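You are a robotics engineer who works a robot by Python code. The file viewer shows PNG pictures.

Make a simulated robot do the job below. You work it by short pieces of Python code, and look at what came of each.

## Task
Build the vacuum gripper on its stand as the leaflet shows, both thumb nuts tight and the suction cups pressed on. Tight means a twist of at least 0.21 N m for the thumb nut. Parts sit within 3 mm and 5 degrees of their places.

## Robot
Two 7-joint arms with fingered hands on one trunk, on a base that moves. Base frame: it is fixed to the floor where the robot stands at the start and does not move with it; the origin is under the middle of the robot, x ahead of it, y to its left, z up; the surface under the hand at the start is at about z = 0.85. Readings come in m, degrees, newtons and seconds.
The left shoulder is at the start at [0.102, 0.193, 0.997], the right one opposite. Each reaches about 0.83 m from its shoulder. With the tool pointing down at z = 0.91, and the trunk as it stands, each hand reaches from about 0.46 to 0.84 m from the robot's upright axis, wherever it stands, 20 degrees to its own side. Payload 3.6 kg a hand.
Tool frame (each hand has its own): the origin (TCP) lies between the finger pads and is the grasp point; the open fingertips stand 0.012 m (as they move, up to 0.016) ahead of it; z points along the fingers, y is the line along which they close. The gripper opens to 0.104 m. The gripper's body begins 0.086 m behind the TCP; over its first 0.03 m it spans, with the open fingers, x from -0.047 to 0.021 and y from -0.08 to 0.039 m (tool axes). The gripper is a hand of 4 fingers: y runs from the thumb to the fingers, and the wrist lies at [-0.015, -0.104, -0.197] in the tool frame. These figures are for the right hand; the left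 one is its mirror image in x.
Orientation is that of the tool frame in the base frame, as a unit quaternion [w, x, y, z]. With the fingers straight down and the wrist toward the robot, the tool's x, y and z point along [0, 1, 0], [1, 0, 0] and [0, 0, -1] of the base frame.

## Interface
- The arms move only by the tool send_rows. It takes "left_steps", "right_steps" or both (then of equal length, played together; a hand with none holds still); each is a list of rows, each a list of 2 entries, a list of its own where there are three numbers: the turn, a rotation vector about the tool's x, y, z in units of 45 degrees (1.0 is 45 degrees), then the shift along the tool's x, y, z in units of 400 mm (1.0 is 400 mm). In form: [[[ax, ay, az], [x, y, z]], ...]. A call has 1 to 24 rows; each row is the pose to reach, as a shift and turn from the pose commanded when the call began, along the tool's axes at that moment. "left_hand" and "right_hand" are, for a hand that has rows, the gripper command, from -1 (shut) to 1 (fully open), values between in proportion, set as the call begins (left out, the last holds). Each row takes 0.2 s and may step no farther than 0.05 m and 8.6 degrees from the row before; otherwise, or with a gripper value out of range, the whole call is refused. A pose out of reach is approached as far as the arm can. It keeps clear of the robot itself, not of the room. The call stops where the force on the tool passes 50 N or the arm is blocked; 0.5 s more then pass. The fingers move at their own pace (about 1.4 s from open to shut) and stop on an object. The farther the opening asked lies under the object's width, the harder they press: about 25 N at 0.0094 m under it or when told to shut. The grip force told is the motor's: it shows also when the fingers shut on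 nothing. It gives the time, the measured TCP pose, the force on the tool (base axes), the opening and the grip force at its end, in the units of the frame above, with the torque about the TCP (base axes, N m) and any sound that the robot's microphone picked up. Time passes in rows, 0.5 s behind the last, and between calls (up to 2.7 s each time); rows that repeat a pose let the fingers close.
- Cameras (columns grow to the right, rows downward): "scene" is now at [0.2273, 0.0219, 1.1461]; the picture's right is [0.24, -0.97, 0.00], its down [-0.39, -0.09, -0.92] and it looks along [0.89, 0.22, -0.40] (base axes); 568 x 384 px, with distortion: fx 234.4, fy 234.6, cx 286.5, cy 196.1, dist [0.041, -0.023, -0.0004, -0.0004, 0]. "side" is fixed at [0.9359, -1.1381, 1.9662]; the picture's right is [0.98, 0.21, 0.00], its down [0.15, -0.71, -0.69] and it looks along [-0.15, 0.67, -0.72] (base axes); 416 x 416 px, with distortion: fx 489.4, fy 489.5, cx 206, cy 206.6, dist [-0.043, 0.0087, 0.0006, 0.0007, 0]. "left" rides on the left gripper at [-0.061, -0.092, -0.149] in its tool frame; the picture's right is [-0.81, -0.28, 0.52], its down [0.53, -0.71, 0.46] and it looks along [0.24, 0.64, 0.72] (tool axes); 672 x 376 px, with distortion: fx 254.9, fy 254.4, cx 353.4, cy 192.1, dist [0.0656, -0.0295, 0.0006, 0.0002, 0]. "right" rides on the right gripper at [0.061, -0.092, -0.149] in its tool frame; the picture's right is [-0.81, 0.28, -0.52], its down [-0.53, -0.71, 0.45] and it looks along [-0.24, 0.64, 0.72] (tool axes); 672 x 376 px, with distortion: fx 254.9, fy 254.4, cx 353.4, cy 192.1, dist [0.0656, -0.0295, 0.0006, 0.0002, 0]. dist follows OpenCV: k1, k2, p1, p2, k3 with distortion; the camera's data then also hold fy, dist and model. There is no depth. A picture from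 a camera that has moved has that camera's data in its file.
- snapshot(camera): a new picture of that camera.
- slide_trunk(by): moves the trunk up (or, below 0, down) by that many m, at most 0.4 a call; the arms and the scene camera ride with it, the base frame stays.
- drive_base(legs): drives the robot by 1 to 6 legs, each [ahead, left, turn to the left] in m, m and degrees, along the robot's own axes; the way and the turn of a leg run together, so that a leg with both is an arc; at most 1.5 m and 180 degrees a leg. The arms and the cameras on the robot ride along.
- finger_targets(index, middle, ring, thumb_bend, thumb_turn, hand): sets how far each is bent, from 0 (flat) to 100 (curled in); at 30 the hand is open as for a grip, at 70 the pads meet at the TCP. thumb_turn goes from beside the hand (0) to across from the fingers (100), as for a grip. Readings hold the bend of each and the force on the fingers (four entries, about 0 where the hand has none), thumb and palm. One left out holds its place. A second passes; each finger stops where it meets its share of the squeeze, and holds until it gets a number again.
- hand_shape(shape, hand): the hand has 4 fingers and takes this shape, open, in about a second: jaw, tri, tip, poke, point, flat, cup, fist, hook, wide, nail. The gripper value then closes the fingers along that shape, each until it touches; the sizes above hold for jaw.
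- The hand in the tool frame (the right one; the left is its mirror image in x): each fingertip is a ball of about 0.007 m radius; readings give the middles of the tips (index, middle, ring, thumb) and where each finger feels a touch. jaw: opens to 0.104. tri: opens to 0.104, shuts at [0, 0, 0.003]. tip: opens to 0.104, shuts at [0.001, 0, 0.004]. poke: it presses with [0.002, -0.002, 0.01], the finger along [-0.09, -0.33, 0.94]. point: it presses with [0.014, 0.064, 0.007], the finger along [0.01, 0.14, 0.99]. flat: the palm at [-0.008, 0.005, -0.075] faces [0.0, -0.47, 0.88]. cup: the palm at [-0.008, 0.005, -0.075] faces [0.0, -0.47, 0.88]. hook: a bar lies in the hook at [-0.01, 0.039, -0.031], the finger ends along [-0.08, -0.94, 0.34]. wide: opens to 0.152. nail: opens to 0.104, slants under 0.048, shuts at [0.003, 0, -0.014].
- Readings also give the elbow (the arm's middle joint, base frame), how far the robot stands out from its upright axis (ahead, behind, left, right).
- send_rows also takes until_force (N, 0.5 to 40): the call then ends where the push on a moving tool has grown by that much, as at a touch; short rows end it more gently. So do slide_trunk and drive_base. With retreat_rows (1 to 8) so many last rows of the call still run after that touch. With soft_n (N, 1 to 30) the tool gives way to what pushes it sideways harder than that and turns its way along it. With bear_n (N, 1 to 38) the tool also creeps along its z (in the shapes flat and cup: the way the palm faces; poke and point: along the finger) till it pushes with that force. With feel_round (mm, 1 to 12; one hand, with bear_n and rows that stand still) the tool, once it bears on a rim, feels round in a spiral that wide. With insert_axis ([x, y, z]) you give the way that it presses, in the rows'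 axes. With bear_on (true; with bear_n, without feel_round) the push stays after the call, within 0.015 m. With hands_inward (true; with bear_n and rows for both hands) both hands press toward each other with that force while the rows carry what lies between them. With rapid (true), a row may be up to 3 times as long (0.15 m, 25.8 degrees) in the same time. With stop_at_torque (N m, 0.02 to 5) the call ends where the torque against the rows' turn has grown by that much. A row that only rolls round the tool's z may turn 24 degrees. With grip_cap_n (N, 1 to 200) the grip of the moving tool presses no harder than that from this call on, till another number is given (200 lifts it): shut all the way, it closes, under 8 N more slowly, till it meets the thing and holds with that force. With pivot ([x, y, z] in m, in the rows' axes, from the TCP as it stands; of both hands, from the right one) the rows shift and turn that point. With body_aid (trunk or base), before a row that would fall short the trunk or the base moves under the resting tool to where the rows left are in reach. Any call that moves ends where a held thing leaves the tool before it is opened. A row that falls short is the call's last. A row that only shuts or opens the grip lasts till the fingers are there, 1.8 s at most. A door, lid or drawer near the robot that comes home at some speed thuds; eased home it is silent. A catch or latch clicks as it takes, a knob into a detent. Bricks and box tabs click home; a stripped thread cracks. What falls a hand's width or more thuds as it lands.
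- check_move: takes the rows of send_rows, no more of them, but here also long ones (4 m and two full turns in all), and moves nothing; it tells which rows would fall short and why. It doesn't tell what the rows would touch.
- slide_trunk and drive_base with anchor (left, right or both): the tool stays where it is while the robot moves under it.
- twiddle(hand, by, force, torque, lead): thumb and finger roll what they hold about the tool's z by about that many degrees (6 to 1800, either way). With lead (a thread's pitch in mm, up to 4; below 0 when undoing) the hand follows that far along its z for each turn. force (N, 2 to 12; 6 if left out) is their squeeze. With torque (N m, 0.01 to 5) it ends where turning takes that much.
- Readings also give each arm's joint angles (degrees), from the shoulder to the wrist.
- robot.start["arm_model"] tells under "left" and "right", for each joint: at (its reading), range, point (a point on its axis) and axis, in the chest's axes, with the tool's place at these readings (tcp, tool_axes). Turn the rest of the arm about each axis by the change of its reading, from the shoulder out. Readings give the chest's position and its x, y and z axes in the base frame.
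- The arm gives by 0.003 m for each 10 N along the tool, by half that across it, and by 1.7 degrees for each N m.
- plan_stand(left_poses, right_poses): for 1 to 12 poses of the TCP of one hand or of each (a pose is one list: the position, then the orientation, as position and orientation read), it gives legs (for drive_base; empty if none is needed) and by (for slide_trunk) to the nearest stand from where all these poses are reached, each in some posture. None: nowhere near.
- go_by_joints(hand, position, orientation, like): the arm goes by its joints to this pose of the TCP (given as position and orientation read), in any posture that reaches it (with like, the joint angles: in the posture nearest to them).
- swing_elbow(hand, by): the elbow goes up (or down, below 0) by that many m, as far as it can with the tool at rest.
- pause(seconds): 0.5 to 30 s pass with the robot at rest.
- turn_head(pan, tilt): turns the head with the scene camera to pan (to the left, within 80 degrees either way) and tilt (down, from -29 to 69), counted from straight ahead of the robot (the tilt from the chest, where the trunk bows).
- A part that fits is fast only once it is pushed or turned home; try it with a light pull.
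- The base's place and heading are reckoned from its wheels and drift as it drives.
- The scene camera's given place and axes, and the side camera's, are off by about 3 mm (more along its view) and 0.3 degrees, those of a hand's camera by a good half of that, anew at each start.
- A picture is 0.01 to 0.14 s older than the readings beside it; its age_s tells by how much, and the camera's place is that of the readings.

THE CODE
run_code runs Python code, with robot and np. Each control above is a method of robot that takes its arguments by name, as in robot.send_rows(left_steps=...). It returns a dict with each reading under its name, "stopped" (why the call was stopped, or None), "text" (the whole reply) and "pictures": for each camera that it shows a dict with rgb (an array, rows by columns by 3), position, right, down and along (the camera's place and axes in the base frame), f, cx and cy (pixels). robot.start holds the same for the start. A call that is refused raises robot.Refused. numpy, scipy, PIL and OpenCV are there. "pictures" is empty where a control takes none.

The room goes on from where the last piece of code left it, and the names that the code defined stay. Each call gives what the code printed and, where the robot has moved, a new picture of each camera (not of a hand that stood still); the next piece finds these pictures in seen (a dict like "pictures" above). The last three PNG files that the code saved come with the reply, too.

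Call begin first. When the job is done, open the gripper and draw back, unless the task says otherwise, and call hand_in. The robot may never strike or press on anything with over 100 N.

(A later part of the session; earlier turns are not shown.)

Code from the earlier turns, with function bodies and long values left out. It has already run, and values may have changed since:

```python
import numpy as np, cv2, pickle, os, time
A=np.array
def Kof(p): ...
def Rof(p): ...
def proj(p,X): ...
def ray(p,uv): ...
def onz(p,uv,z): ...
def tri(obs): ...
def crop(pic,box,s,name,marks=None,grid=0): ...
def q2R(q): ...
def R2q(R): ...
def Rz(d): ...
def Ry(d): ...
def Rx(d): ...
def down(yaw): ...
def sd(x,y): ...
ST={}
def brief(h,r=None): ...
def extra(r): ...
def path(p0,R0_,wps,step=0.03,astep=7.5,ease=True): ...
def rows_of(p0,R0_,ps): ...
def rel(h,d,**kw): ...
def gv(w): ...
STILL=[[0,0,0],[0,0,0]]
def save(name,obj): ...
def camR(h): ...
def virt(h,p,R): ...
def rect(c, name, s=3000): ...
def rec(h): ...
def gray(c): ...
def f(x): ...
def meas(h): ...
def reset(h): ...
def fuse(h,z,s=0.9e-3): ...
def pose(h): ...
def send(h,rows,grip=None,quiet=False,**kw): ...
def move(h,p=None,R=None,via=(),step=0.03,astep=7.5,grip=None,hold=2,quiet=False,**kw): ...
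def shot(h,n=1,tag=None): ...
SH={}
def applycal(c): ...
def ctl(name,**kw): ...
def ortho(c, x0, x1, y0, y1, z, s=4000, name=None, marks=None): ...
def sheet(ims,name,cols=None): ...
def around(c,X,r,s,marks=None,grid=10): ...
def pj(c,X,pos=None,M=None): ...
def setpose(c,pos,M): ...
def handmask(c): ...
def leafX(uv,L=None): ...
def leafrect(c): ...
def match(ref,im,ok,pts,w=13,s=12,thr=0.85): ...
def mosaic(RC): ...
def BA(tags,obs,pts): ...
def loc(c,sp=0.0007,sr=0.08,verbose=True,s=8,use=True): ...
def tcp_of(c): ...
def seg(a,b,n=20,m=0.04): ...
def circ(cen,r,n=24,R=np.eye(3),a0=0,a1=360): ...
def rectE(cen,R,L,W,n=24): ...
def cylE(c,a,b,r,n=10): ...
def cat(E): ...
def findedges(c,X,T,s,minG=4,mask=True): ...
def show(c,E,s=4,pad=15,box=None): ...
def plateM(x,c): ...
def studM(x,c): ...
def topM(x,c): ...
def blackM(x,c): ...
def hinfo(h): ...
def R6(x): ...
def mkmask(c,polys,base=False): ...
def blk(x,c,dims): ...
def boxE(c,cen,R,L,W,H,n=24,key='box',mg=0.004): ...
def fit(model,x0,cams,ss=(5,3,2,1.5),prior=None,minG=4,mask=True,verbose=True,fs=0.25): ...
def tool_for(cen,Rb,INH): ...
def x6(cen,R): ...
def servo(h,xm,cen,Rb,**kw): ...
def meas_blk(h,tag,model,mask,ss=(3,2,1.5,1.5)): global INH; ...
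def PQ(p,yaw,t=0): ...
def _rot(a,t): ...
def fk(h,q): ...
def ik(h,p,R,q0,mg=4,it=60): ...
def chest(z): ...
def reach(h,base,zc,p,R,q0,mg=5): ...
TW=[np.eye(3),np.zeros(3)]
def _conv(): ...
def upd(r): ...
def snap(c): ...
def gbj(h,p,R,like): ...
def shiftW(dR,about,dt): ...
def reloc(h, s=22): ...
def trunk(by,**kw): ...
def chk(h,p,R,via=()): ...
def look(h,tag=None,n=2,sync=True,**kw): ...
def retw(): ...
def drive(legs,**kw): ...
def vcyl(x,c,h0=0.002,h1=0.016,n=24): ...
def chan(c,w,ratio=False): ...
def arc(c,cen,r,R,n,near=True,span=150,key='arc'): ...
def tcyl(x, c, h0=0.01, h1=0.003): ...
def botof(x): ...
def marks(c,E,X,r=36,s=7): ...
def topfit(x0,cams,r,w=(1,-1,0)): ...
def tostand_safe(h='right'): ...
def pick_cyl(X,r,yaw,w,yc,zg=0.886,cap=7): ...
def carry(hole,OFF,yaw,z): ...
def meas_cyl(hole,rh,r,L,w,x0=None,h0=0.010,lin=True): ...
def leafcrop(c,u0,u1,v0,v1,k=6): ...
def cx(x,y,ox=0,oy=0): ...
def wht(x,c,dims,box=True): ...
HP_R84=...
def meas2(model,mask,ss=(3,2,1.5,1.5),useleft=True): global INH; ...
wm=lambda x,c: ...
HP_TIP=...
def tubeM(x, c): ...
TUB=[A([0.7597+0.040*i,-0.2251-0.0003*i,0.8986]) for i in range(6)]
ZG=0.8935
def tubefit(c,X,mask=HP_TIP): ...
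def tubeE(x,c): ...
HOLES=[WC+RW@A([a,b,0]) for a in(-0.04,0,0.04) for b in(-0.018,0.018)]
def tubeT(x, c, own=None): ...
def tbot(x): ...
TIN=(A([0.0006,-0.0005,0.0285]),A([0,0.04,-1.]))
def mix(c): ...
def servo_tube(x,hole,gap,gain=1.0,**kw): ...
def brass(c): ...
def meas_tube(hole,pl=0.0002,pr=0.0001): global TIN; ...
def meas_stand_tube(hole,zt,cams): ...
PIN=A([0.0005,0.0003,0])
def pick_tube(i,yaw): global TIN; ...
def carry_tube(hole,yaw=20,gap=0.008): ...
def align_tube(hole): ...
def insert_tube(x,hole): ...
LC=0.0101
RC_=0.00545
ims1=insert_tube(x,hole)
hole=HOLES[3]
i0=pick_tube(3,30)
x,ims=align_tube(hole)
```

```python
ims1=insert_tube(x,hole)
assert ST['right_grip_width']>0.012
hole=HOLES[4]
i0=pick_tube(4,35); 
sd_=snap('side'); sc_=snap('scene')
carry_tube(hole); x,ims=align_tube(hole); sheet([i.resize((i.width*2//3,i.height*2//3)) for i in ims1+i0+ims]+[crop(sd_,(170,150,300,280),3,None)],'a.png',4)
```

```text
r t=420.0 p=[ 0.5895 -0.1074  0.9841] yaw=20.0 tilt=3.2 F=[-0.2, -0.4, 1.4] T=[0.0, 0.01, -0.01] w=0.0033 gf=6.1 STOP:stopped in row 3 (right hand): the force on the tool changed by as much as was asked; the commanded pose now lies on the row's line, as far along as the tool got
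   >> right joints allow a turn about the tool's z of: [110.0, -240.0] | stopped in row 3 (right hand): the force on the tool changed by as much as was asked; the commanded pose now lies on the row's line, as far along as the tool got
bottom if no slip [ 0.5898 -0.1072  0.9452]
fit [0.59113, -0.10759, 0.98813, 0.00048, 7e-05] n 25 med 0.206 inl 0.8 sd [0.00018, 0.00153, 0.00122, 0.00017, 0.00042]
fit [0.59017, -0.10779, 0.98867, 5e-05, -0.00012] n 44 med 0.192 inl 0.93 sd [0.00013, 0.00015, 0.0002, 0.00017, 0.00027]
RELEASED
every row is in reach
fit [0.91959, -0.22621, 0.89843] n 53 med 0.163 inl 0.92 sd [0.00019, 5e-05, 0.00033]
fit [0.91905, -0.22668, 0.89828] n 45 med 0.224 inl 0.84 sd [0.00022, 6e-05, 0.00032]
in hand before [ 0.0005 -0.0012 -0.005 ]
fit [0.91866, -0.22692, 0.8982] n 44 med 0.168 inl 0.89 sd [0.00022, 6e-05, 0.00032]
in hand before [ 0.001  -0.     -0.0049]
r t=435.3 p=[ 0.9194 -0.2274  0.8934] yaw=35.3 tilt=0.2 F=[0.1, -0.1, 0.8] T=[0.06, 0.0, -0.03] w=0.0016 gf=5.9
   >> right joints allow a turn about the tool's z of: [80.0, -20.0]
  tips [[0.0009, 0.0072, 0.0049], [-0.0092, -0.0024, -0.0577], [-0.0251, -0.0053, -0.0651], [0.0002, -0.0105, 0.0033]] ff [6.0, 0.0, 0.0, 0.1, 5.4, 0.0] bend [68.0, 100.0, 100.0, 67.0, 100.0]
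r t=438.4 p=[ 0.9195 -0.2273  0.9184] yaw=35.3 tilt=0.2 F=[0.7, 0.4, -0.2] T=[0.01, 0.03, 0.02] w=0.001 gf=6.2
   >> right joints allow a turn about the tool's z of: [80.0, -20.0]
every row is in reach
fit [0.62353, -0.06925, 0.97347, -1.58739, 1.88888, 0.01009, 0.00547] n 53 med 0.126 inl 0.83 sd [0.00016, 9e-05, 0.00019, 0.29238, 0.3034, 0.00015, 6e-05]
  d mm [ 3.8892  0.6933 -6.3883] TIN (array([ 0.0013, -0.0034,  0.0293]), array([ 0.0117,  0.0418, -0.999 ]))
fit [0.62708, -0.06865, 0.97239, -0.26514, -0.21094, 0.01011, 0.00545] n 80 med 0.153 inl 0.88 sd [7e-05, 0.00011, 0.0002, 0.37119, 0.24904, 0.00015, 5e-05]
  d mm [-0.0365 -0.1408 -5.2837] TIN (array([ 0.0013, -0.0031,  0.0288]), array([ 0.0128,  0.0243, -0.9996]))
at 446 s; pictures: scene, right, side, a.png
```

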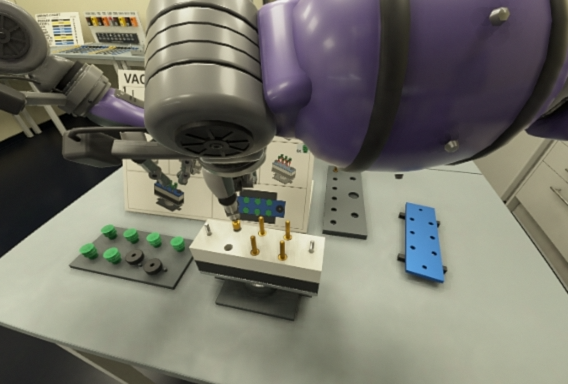

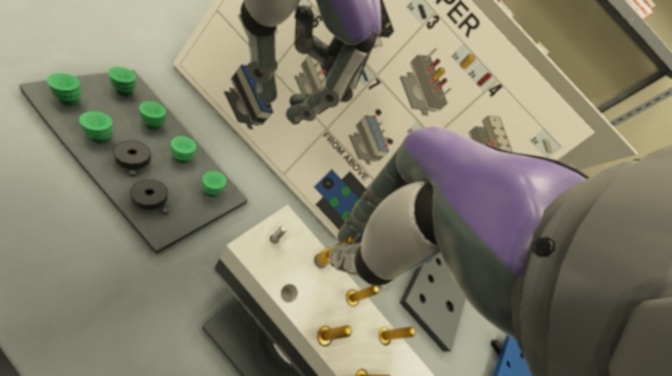

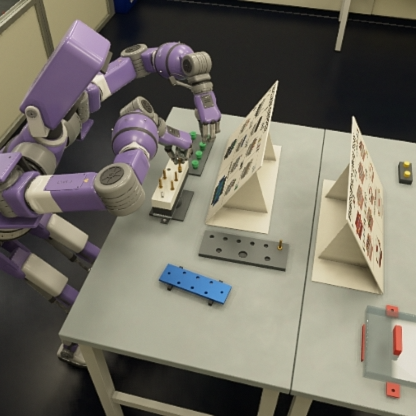

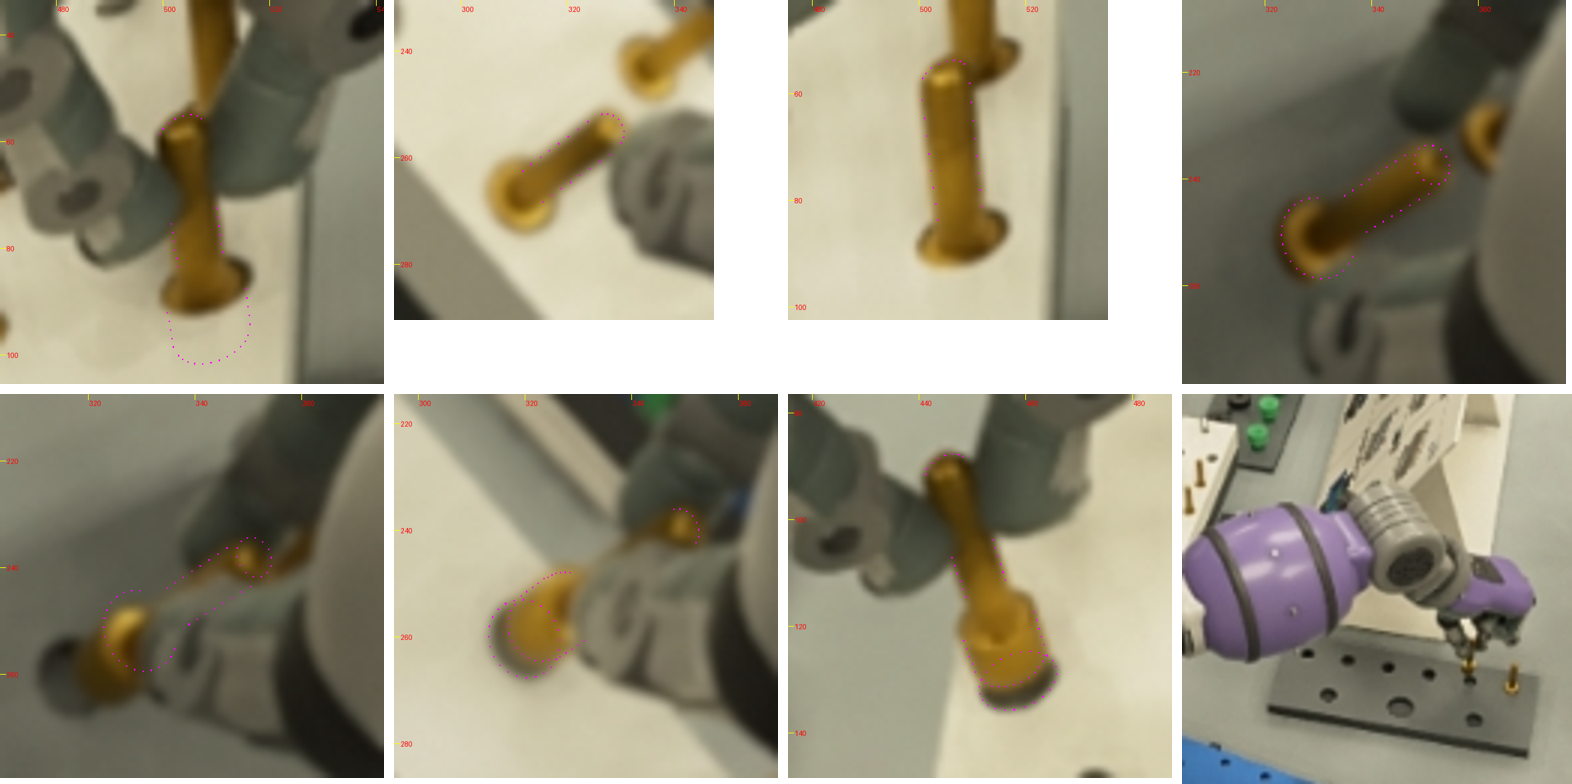

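```python
ims1=insert_tube(x,hole); sheet(ims1,'a.png')
assert ST['right_grip_width']>0.012
p,R=pose('right')
move('right',[0.70,-0.26,1.02],down(30),via=[([p[0],p[1],1.035],R)])
print(ST['chest position'])
for z in(0.925,0.893):
    for y in(30,35): chk('right',[0.9597,-0.2266,z],down(y))
```

```text
r t=453.1 p=[ 0.6296 -0.0694  0.9835] yaw=19.9 tilt=1.6 F=[-0.6, 0.3, 1.2] T=[0.01, -0.01, 0.0] w=0.0032 gf=6.0 STOP:stopped in row 5 (right hand): the force on the tool changed by as much as was asked; the commanded pose now lies on the row's line, as far along as the tool got
   >> right joints allow a turn about the tool's z of: [100.0, -180.0] | stopped in row 5 (right hand): the force on the tool changed by as much as was asked; the commanded pose now lies on the row's line, as far along as the tool got
bottom if no slip [ 0.6272 -0.0692  0.9452]
fit [0.62794, -0.06922, 0.98895, -1e-05, 1e-05] n 27 med 0.16 inl 0.78 sd [0.00048, 0.00144, 0.0014, 0.0002, 0.0004]
fit [0.62727, -0.06978, 0.98861, -0.00017, -0.00066] n 45 med 0.136 inl 0.96 sd [0.00014, 0.00013, 0.00019, 0.00019, 0.00021]
RELEASED
r t=460.0 p=[ 0.6999 -0.2594  1.0192] yaw=30.1 tilt=0.2 F=[0.4, -0.5, 0.6] T=[-0.01, 0.04, 0.02] w=0.0202 gf=0.1
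   >> right joints allow a turn about the tool's z of: [160.0, -190.0]
[0.2657, -0.2027, 1.1151]
every row is in reach
right hand would fall short: row 1 (row 1: the arm is stretched; short by 0.007 m and 0.0 degrees; the last pose is in reach with the trunk moved by -0.05 m; with body_aid the robot looks for a place from which the rows are in reach)
every row is in reach
right hand would fall short: row 1 (row 1: the arm is stretched; short by 0.007 m and 0.0 degrees; the last pose is in reach with the trunk moved by -0.05 m; with body_aid the robot looks for a place from which the rows are in reach)
at 460 s; pictures: scene, right, side, a.png
```

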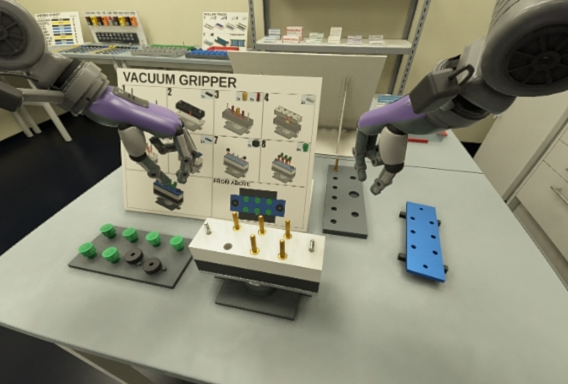

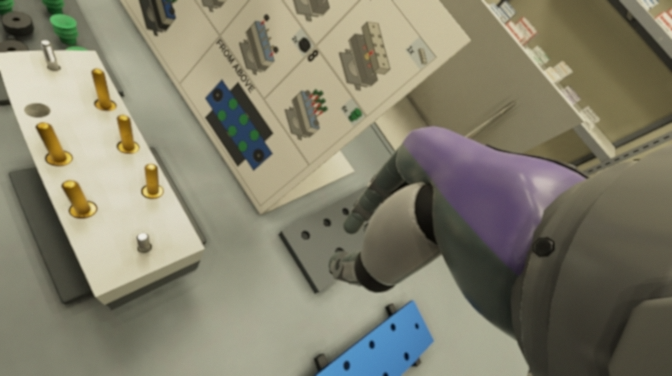

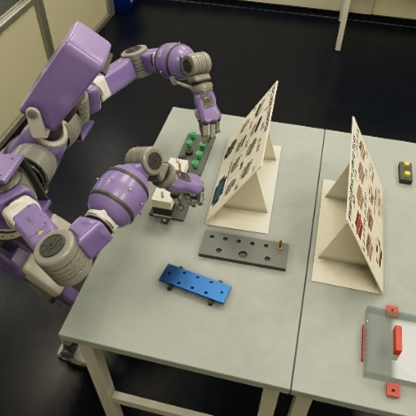

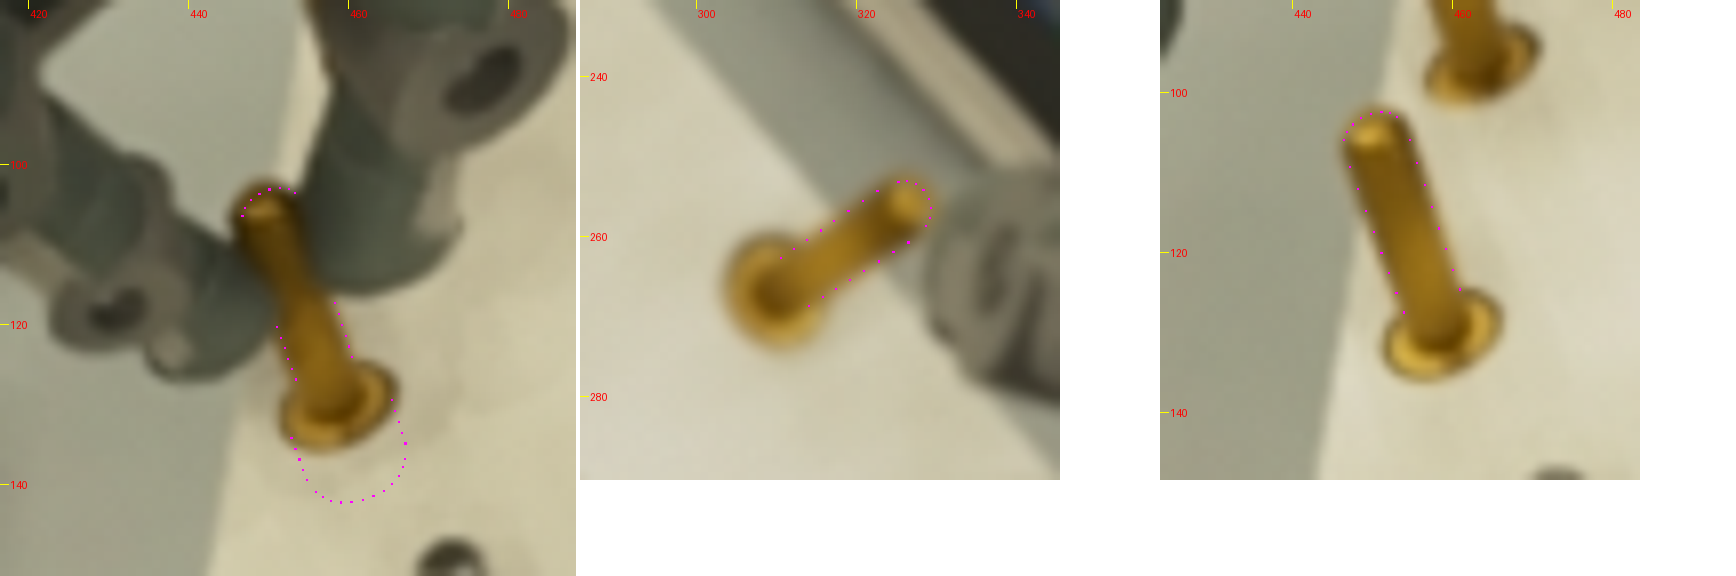

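```python
rel('left',[-0.03,0,0],quiet=True); rel('right',[-0.03,0,0],quiet=True)
drive([[0.03,0,0]])
look('right',sp=0.002,sr=0.2); look('left',sp=0.002,sr=0.2); print(TW)
hole=HOLES[5]
i0=pick_tube(5,33)
p,R=pose('right')
move('right',[0.76,-0.27,1.0],R,via=[([p[0]-0.015,p[1]-0.015,0.95],R)],step=0.02)
drive([[-0.03,0,0]])
rel('left',[0.03,0,0],quiet=True)
look('right',sp=0.002,sr=0.2); look('left',sp=0.002,sr=0.2); print(TW)
p,R=pose('right'); Rt=down(20); pt=hole+[0,0,0.008+LC]-Rt@TIN[0]
via=[([0.68,-0.24,1.045],Rt),([pt[0],pt[1],1.045],Rt)]
assert chk('right',pt,Rt,via=via); r=move('right',pt,Rt,via=via,step=0.02); assert not r['stopped']
x,ims=align_tube(hole); sheet([i.resize((i.width*2//3,i.height*2//3)) for i in i0+ims],'a.png',4)
```

```text
base [0.2284, -0.2047, 0.2] chest [0.2941, -0.2035, 1.1158]
loc right 48 dp [-1.28  0.3  -0.69] dr [ 0.02 -0.11 -0.  ] res 0.034 sd [0.25 0.17 0.24]
loc left 28 dp [ 1.07 -0.26 -0.38] dr [ 0.11 -0.06 -0.1 ] res 0.03 sd [0.18 0.34 0.28]
[array([[ 1.    ,  0.0017,  0.    ],
       [-0.0017,  1.    , -0.    ],
       [-0.    ,  0.    ,  1.    ]]), array([-0.0004,  0.0022,  0.    ])]
every row is in reach
fit [0.95972, -0.22661, 0.89858] n 49 med 0.128 inl 0.88 sd [0.00019, 6e-05, 0.00033]
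fit [0.96035, -0.22761, 0.89847] n 37 med 0.169 inl 0.84 sd [0.00023, 6e-05, 0.00032]
in hand before [-0.0003  0.0006 -0.0051]
fit [0.95909, -0.22717, 0.89844] n 41 med 0.184 inl 0.9 sd [0.00022, 7e-05, 0.00032]
in hand before [ 0.0018 -0.0002 -0.0054]
fit [0.9599, -0.22818, 0.89851] n 39 med 0.173 inl 0.79 sd [0.00023, 6e-05, 0.00032]
in hand before [-0.0002  0.0003 -0.0055]
r t=474.0 p=[ 0.9597 -0.2282  0.893 ] yaw=33.1 tilt=0.1 F=[-0.8, -0.2, 0.1] T=[0.01, -0.01, 0.0] w=0.0056 gf=5.8
   >> right joints allow a turn about the tool's z of: [70.0, -10.0]
  tips [[0.0012, 0.0101, 0.0047], [-0.0076, -0.0025, -0.0582], [-0.0262, -0.0037, -0.0655], [0.0002, -0.0077, 0.003]] ff [4.6, 0.1, 0.1, 0.1, 4.6, 0.0] bend [68.0, 100.0, 100.0, 69.0, 100.0]
r t=477.1 p=[ 0.9599 -0.228   0.918 ] yaw=33.1 tilt=0.1 F=[-0.8, -0.1, -0.5] T=[0.01, -0.01, 0.02] w=0.0056 gf=5.9
   >> right joints allow a turn about the tool's z of: [70.0, -10.0]
r t=480.0 p=[ 0.7597 -0.2686  1.0002] yaw=33.1 tilt=0.1 F=[0.3, -0.2, 0.1] T=[0.0, 0.02, -0.02] w=0.0056 gf=6.3
   >> right joints allow a turn about the tool's z of: [170.0, -170.0]
base [0.1994, -0.2014, 0.3] chest [0.2641, -0.2046, 1.1183]
loc right 40 dp [-1.8  -0.87  0.14] dr [ 0.03 -0.18  0.  ] res 0.029 sd [0.23 0.14 0.2 ]
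loc left 28 dp [ 0.89 -0.37  0.89] dr [-0.03 -0.01 -0.06] res 0.032 sd [0.18 0.33 0.28]
[array([[ 1.   ,  0.002,  0.   ],
       [-0.002,  1.   , -0.   ],
       [-0.   ,  0.   ,  1.   ]]), array([-0.0008,  0.0021,  0.    ])]
every row is in reach
r t=486.3 p=[ 0.5908 -0.067   1.0022] yaw=20.2 tilt=0.1 F=[-0.3, -1.3, -0.3] T=[-0.03, 0.0, 0.0] w=0.0063 gf=6.2
   >> right joints allow a turn about the tool's z of: [110.0, -190.0]
fit [0.59078, -0.06689, 0.97433, -0.13122, 0.88625, 0.0101, 0.00549] n 78 med 0.139 inl 0.92 sd [5e-05, 8e-05, 0.00014, 0.23917, 0.19129, 0.00014, 4e-05]
  d mm [ 0.4787 -0.7026 -7.2311] TIN (array([ 0.0004, -0.    ,  0.0289]), array([-0.0036,  0.0151, -0.9998]))
fit [0.592, -0.06737, 0.97191, 0.12582, 0.40208, 0.0101, 0.00551] n 79 med 0.144 inl 0.91 sd [5e-05, 9e-05, 0.00015, 0.30686, 0.1836, 0.00014, 4e-05]
  d mm [-0.8259 -0.2709 -4.8167] TIN (array([0.0008, 0.0006, 0.0292]), array([-0.0057,  0.0157, -0.9998]))
fit [0.59099, -0.06758, 0.97191, 0.0687, 0.42595, 0.01014, 0.00549] n 80 med 0.16 inl 0.82 sd [5e-05, 8e-05, 0.00016, 0.32573, 0.20327, 0.00015, 4e-05]
  d mm [ 0.1898 -0.0496 -4.7697] TIN (array([0.0009, 0.0007, 0.0293]), array([-0.0052,  0.0147, -0.9999]))
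at 488 s; pictures: scene, right, side, a.png
```

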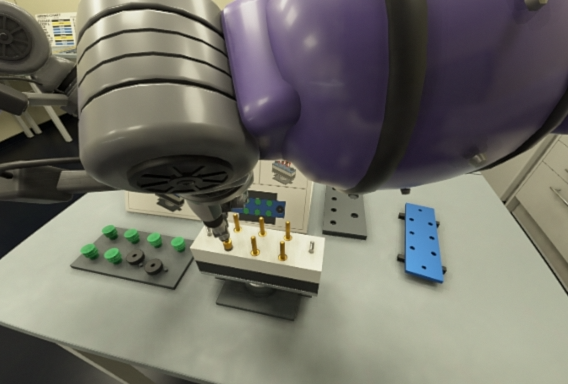

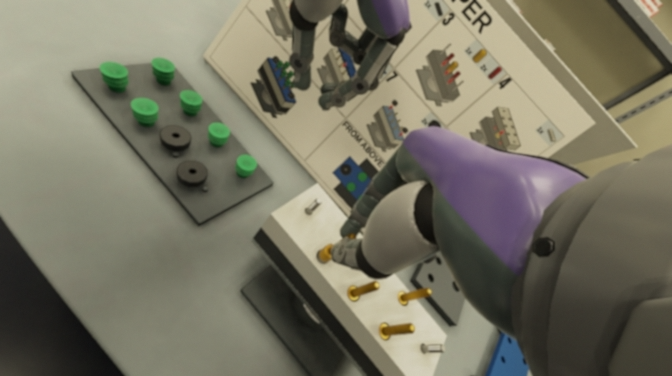

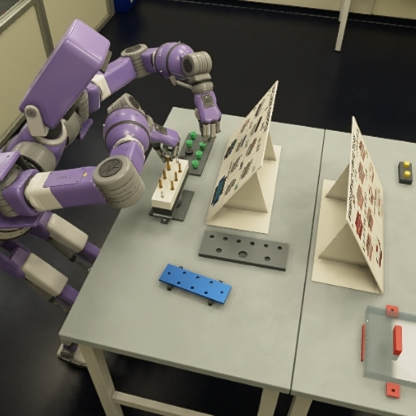

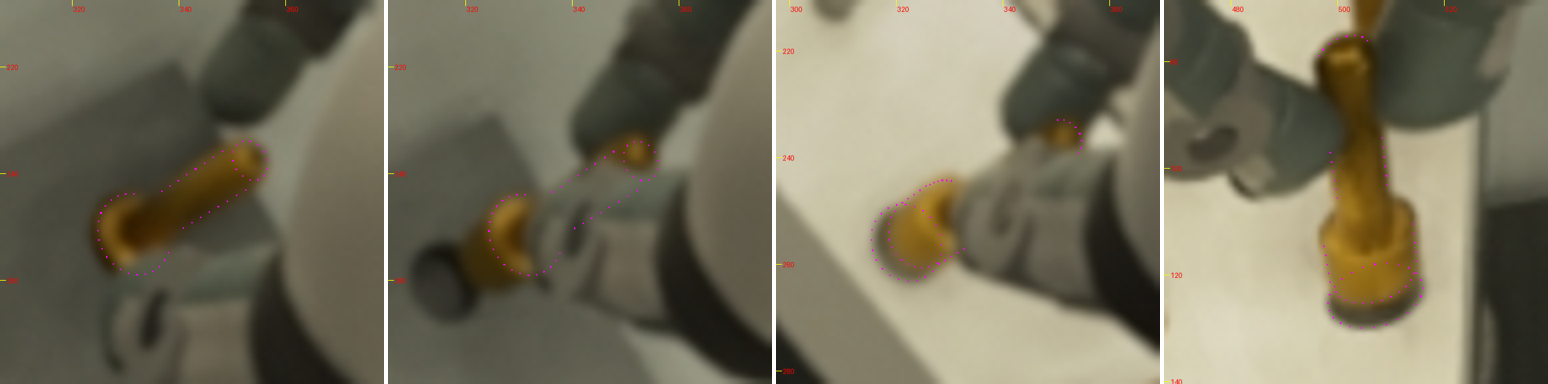

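```python
ims1=insert_tube(x,hole); sheet(ims1,'b.png')
assert ST['right_grip_width']>0.012
p,R=pose('right')
move('right',[0.68,-0.32,1.03],down(20),via=[([p[0],p[1],1.035],R)])
ctl('hand_shape',shape='jaw',hand='right'); send('right',[STILL]*5,grip=gv(0.084),grip_cap_n=200,quiet=True)
B_=[]
for i,(p,y,t) in enumerate([([0.76,-0.47,0.95],10,0),([0.78,-0.45,0.93],45,0),([0.80,-0.44,0.93],79,0),([0.72,-0.42,0.93],79,-0)]):
    R=Rz(y)@Ry(t)@down(0)
    if not chk('right',p,R): continue
    r=move('right',p,R,quiet=True)
    if r['stopped']:break
    B_.append(look('right',f'bl{i}'))
sheet([crop(c,(20,60,460,376),2,None,grid=20) for c in B_],'a.png',2)
```

```text
r t=494.6 p=[ 0.5888 -0.0686  0.9854] yaw=20.3 tilt=0.5 F=[-0.8, 0.1, 1.0] T=[-0.01, 0.02, -0.02] w=0.004 gf=5.8 STOP:stopped in row 3 (right hand): the force on the tool changed by as much as was asked; the commanded pose now lies on the row's line, as far along as the tool got
   >> right joints allow a turn about the tool's z of: [100.0, -200.0] | stopped in row 3 (right hand): the force on the tool changed by as much as was asked; the commanded pose now lies on the row's line, as far along as the tool got
bottom if no slip [ 0.5907 -0.0674  0.9453]
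fit [0.59128, -0.06782, 0.9889, -0.00035, -3e-05] n 22 med 0.092 inl 0.86 sd [0.00016, 0.00144, 0.00142, 0.00016, 0.00041]
fit [0.59127, -0.0686, 0.98804, -0.0004, -0.00052] n 48 med 0.234 inl 0.9 sd [0.0001, 0.00015, 0.00021, 0.00017, 0.00024]
RELEASED
r t=501.8 p=[ 0.6802 -0.3199  1.0302] yaw=19.8 tilt=0.6 F=[-0.1, 0.2, -0.4] T=[0.0, 0.02, -0.02] w=0.0187 gf=0.0
   >> right joints allow a turn about the tool's z of: [150.0, -200.0]
every row is in reach
loc: only 0
every row is in reach
loc: only 0
every row is in reach
loc right 8 dp [-0.39  0.51  0.81] dr [ 0.17 -0.03  0.01] res 0.138 sd [0.45 0.61 0.46]
every row is in reach
loc right 36 dp [-0.84  1.18 -0.47] dr [ 0.04 -0.12 -0.1 ] res 0.078 sd [0.34 0.29 0.28]
at 511 s; pictures: scene, right, side, b.png, a.png
```

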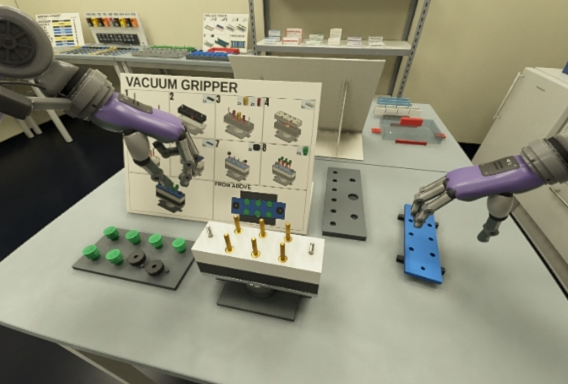

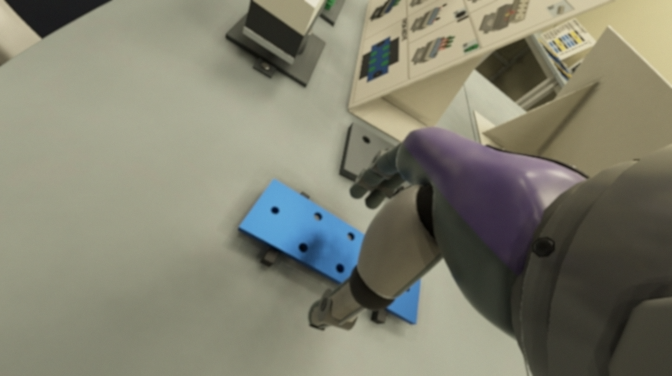

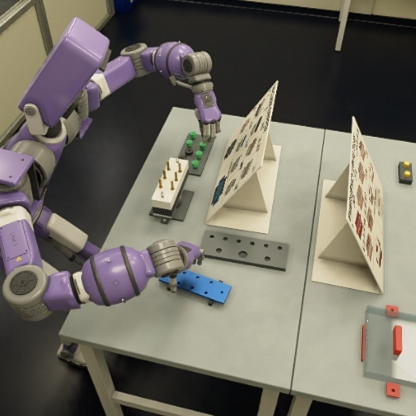

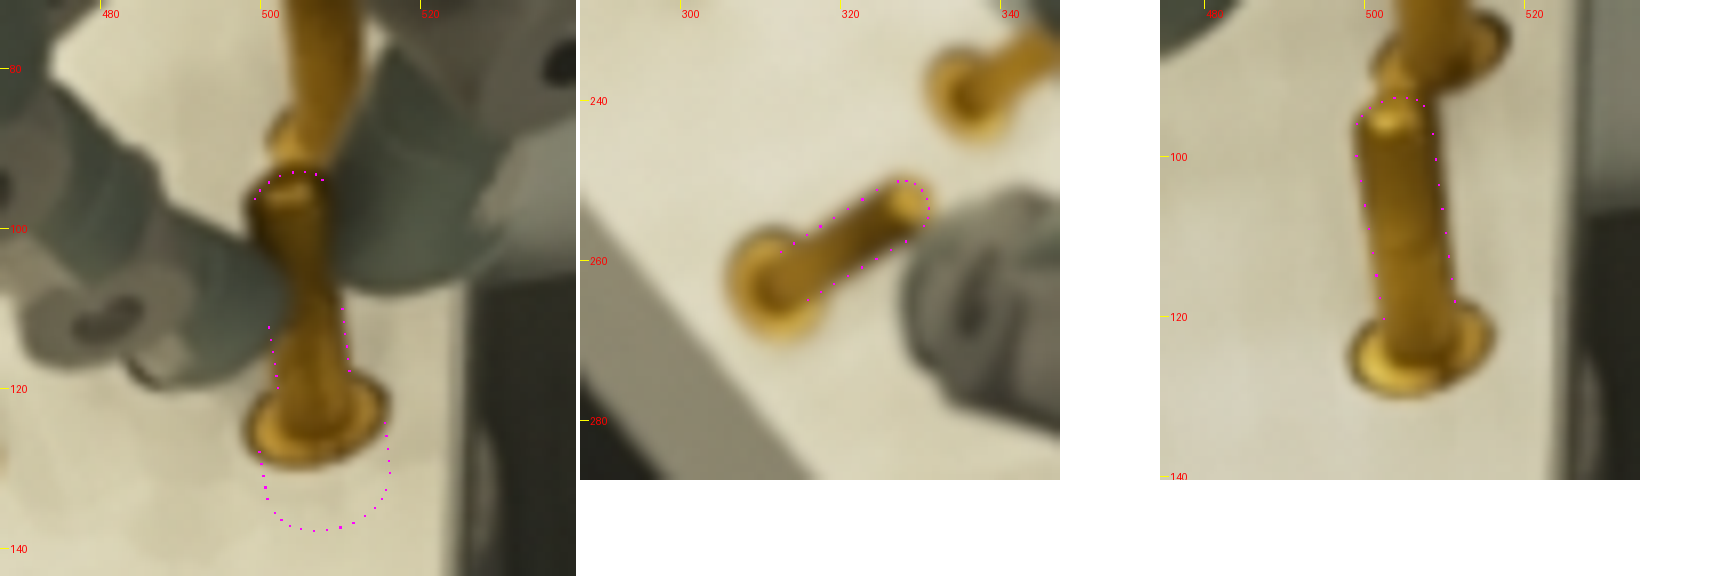

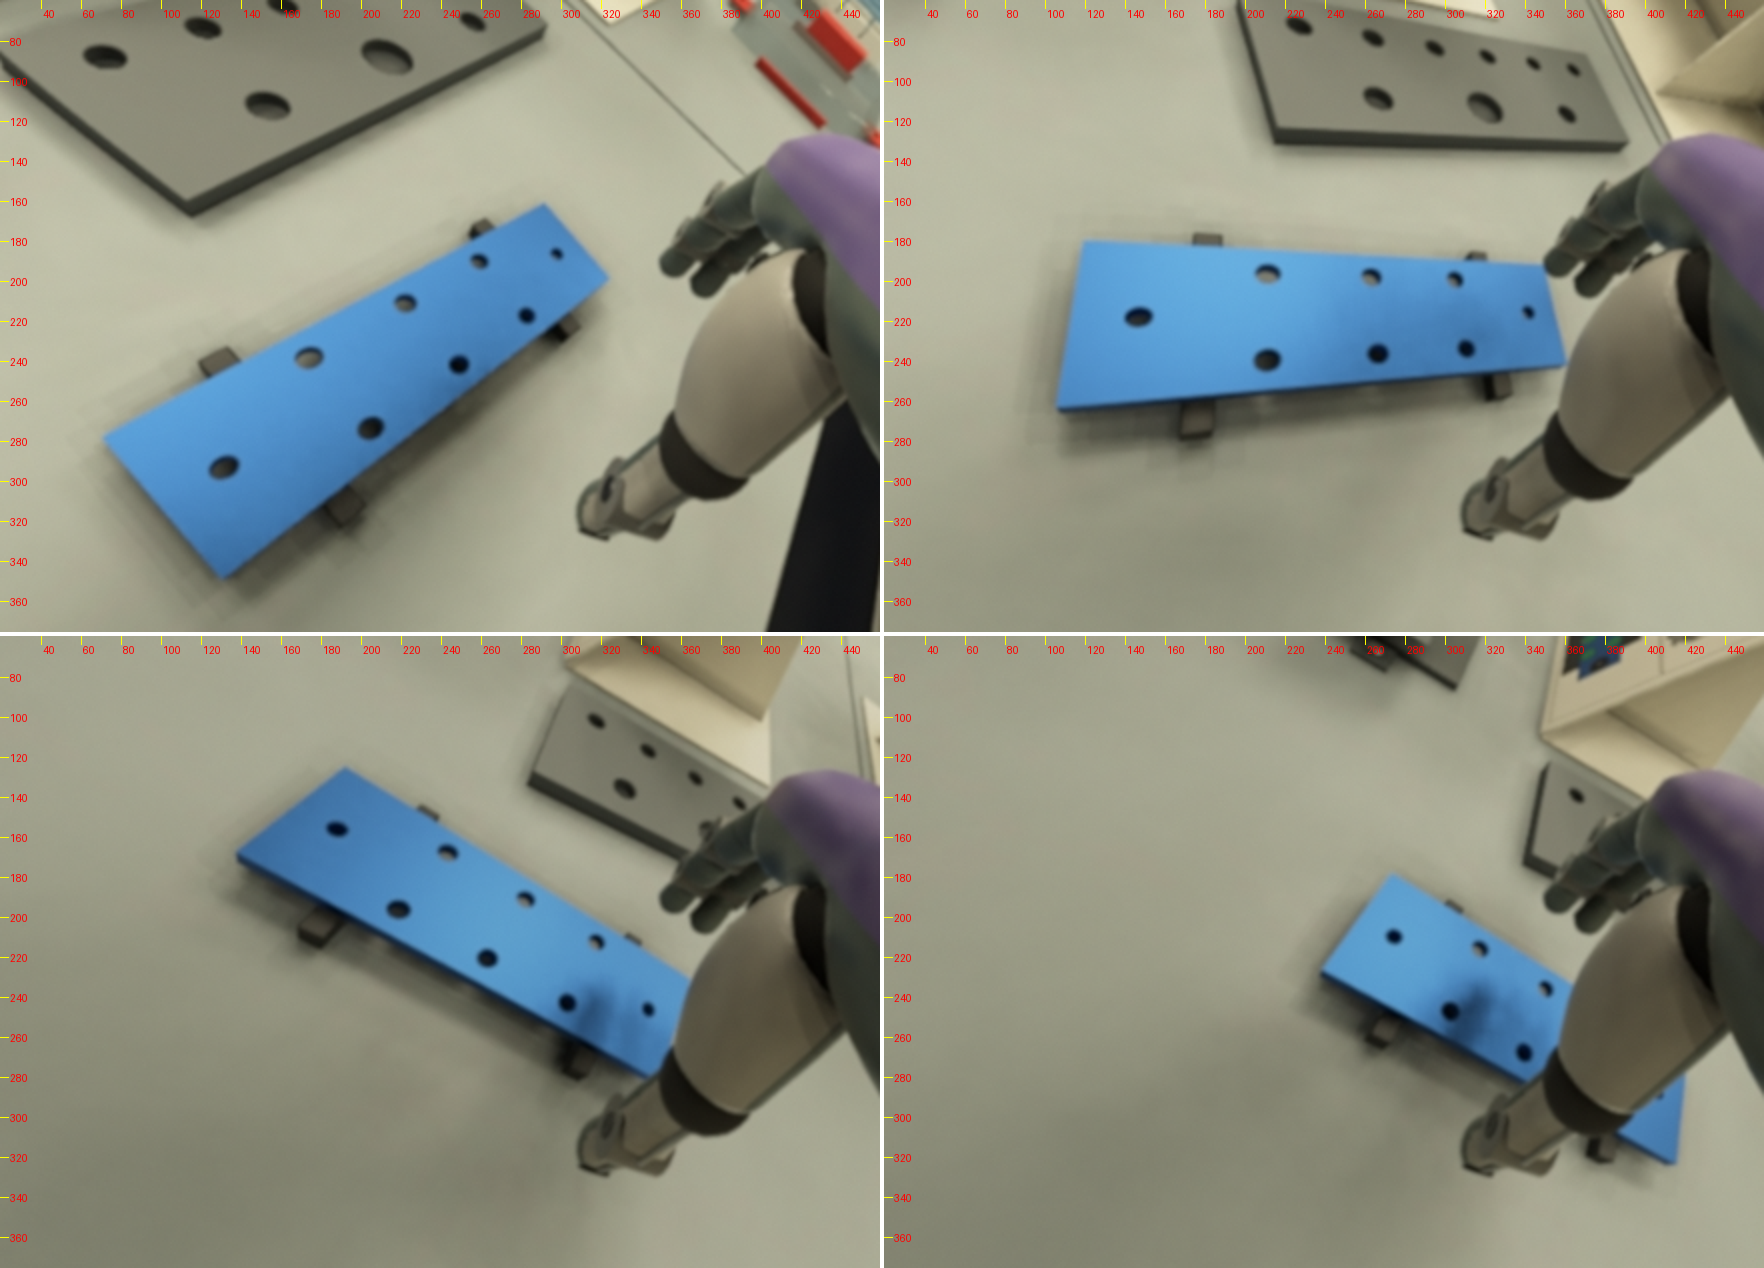

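```python
def cx(x,y,ox=0,oy=0): return ((x-ox)/2+19.5,(y-oy)/2+59.5)
a,_=tri([(B_[0],cx(224,467)),(B_[1],cx(1139,317,884)),(B_[2],cx(337,829,0,636)),(B_[3],cx(1394,936,884,636))]);b,_2=tri([(B_[0],cx(557,254)),(B_[1],cx(1528,312,884)),(B_[2],cx(648,1009,0,636))]);print(a,_,b,_2)
for c in B_: mkmask(c,[HP_R84])
cen=(a+b)/2; yw=np.degrees(np.arctan2(*(a-b)[1::-1]))
for c in B_[:3]:
    xx=fit(lambda x,c:wht(x,c,[x[6],x[7],x[8],0.0779,x[9],x[10],x[11],x[12]],False),[*cen,yw,0,0,0.189,0.058,0.006,0.0036,0.04,0.018,0.004],[c],ss=(4,3,2,1.5),prior=[1,1,.01,10,.5,.5,1,1,.001,1,1,1,1],minG=2)
PD=[0.1897,0.058,0.006,0.0779,0.0036,0.04,0.018,0.0041]
xp_=fit(lambda x,c:wht(x,c,PD,False),xx[:6],[B_[3]],ss=(3,2,1.5,1.5),prior=[1,1,.001,10,.2,.2],minG=2)
cl=look('left'); s=shot('scene',3)
im=[show(B_[2],wht(xx,B_[2],PD),5),marks(s,[],xx[:3],1,1) if 0 else around(s,xx[:3],50,8)]
sheet(im,'a.png',1)
SH['tr4']['name']; show(SH['ls5'],wht(xp_,SH['ls5'],PD),8).save('b.png')
```

```text
[ 0.6729 -0.3844  0.8706] [array([-0.8,  0.6]), array([-0.8, -0.5]), array([ 0.1, -0.1]), array([0.6, 0.9])] [ 0.825  -0.4149  0.8705] [array([ 0.3, -0.4]), array([-0.2, -0.1]), array([-0.3,  0.2])]
fit [0.74982, -0.39958, 0.8682, 168.64684, -0.0538, 0.35766, 0.18967, 0.05809, 0.006, 0.00355, 0.04003, 0.01796, 0.00406] n 193 med 0.124 inl 0.96 sd [8e-05, 5e-05, 0.00027, 0.03917, 0.26101, 0.12588, 0.00017, 0.00012, 0.00083, 5e-05, 8e-05, 6e-05, 4e-05]
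fit [0.74968, -0.39974, 0.86941, 168.70739, -0.20904, 0.18856, 0.18973, 0.05833, 0.006, 0.00341, 0.04, 0.01796, 0.00405] n 185 med 0.104 inl 0.98 sd [7e-05, 9e-05, 0.00021, 0.05126, 0.28226, 0.1133, 0.00018, 0.00016, 0.00083, 5e-05, 8e-05, 6e-05, 3e-05]
fit [0.74931, -0.39945, 0.87017, 168.72308, -0.27294, -0.01937, 0.18941, 0.05847, 0.006, 0.0032, 0.03994, 0.01798, 0.00393] n 178 med 0.085 inl 1.0 sd [5e-05, 0.00016, 0.00028, 0.07553, 0.27818, 0.15769, 0.00029, 0.0002, 0.00083, 7e-05, 8e-05, 8e-05, 3e-05]
fit [0.74883, -0.39875, 0.86918, 168.74782, 0.00064, 0.18385] n 119 med 0.161 inl 0.88 sd [6e-05, 0.00011, 0.00019, 0.0811, 0.13268, 0.11337]
loc left 28 dp [ 0.05 -0.01 -0.25] dr [ 0.02 -0.04  0.01] res 0.036 sd [0.16 0.25 0.22]
at 511 s; pictures: a.png, b.png
```

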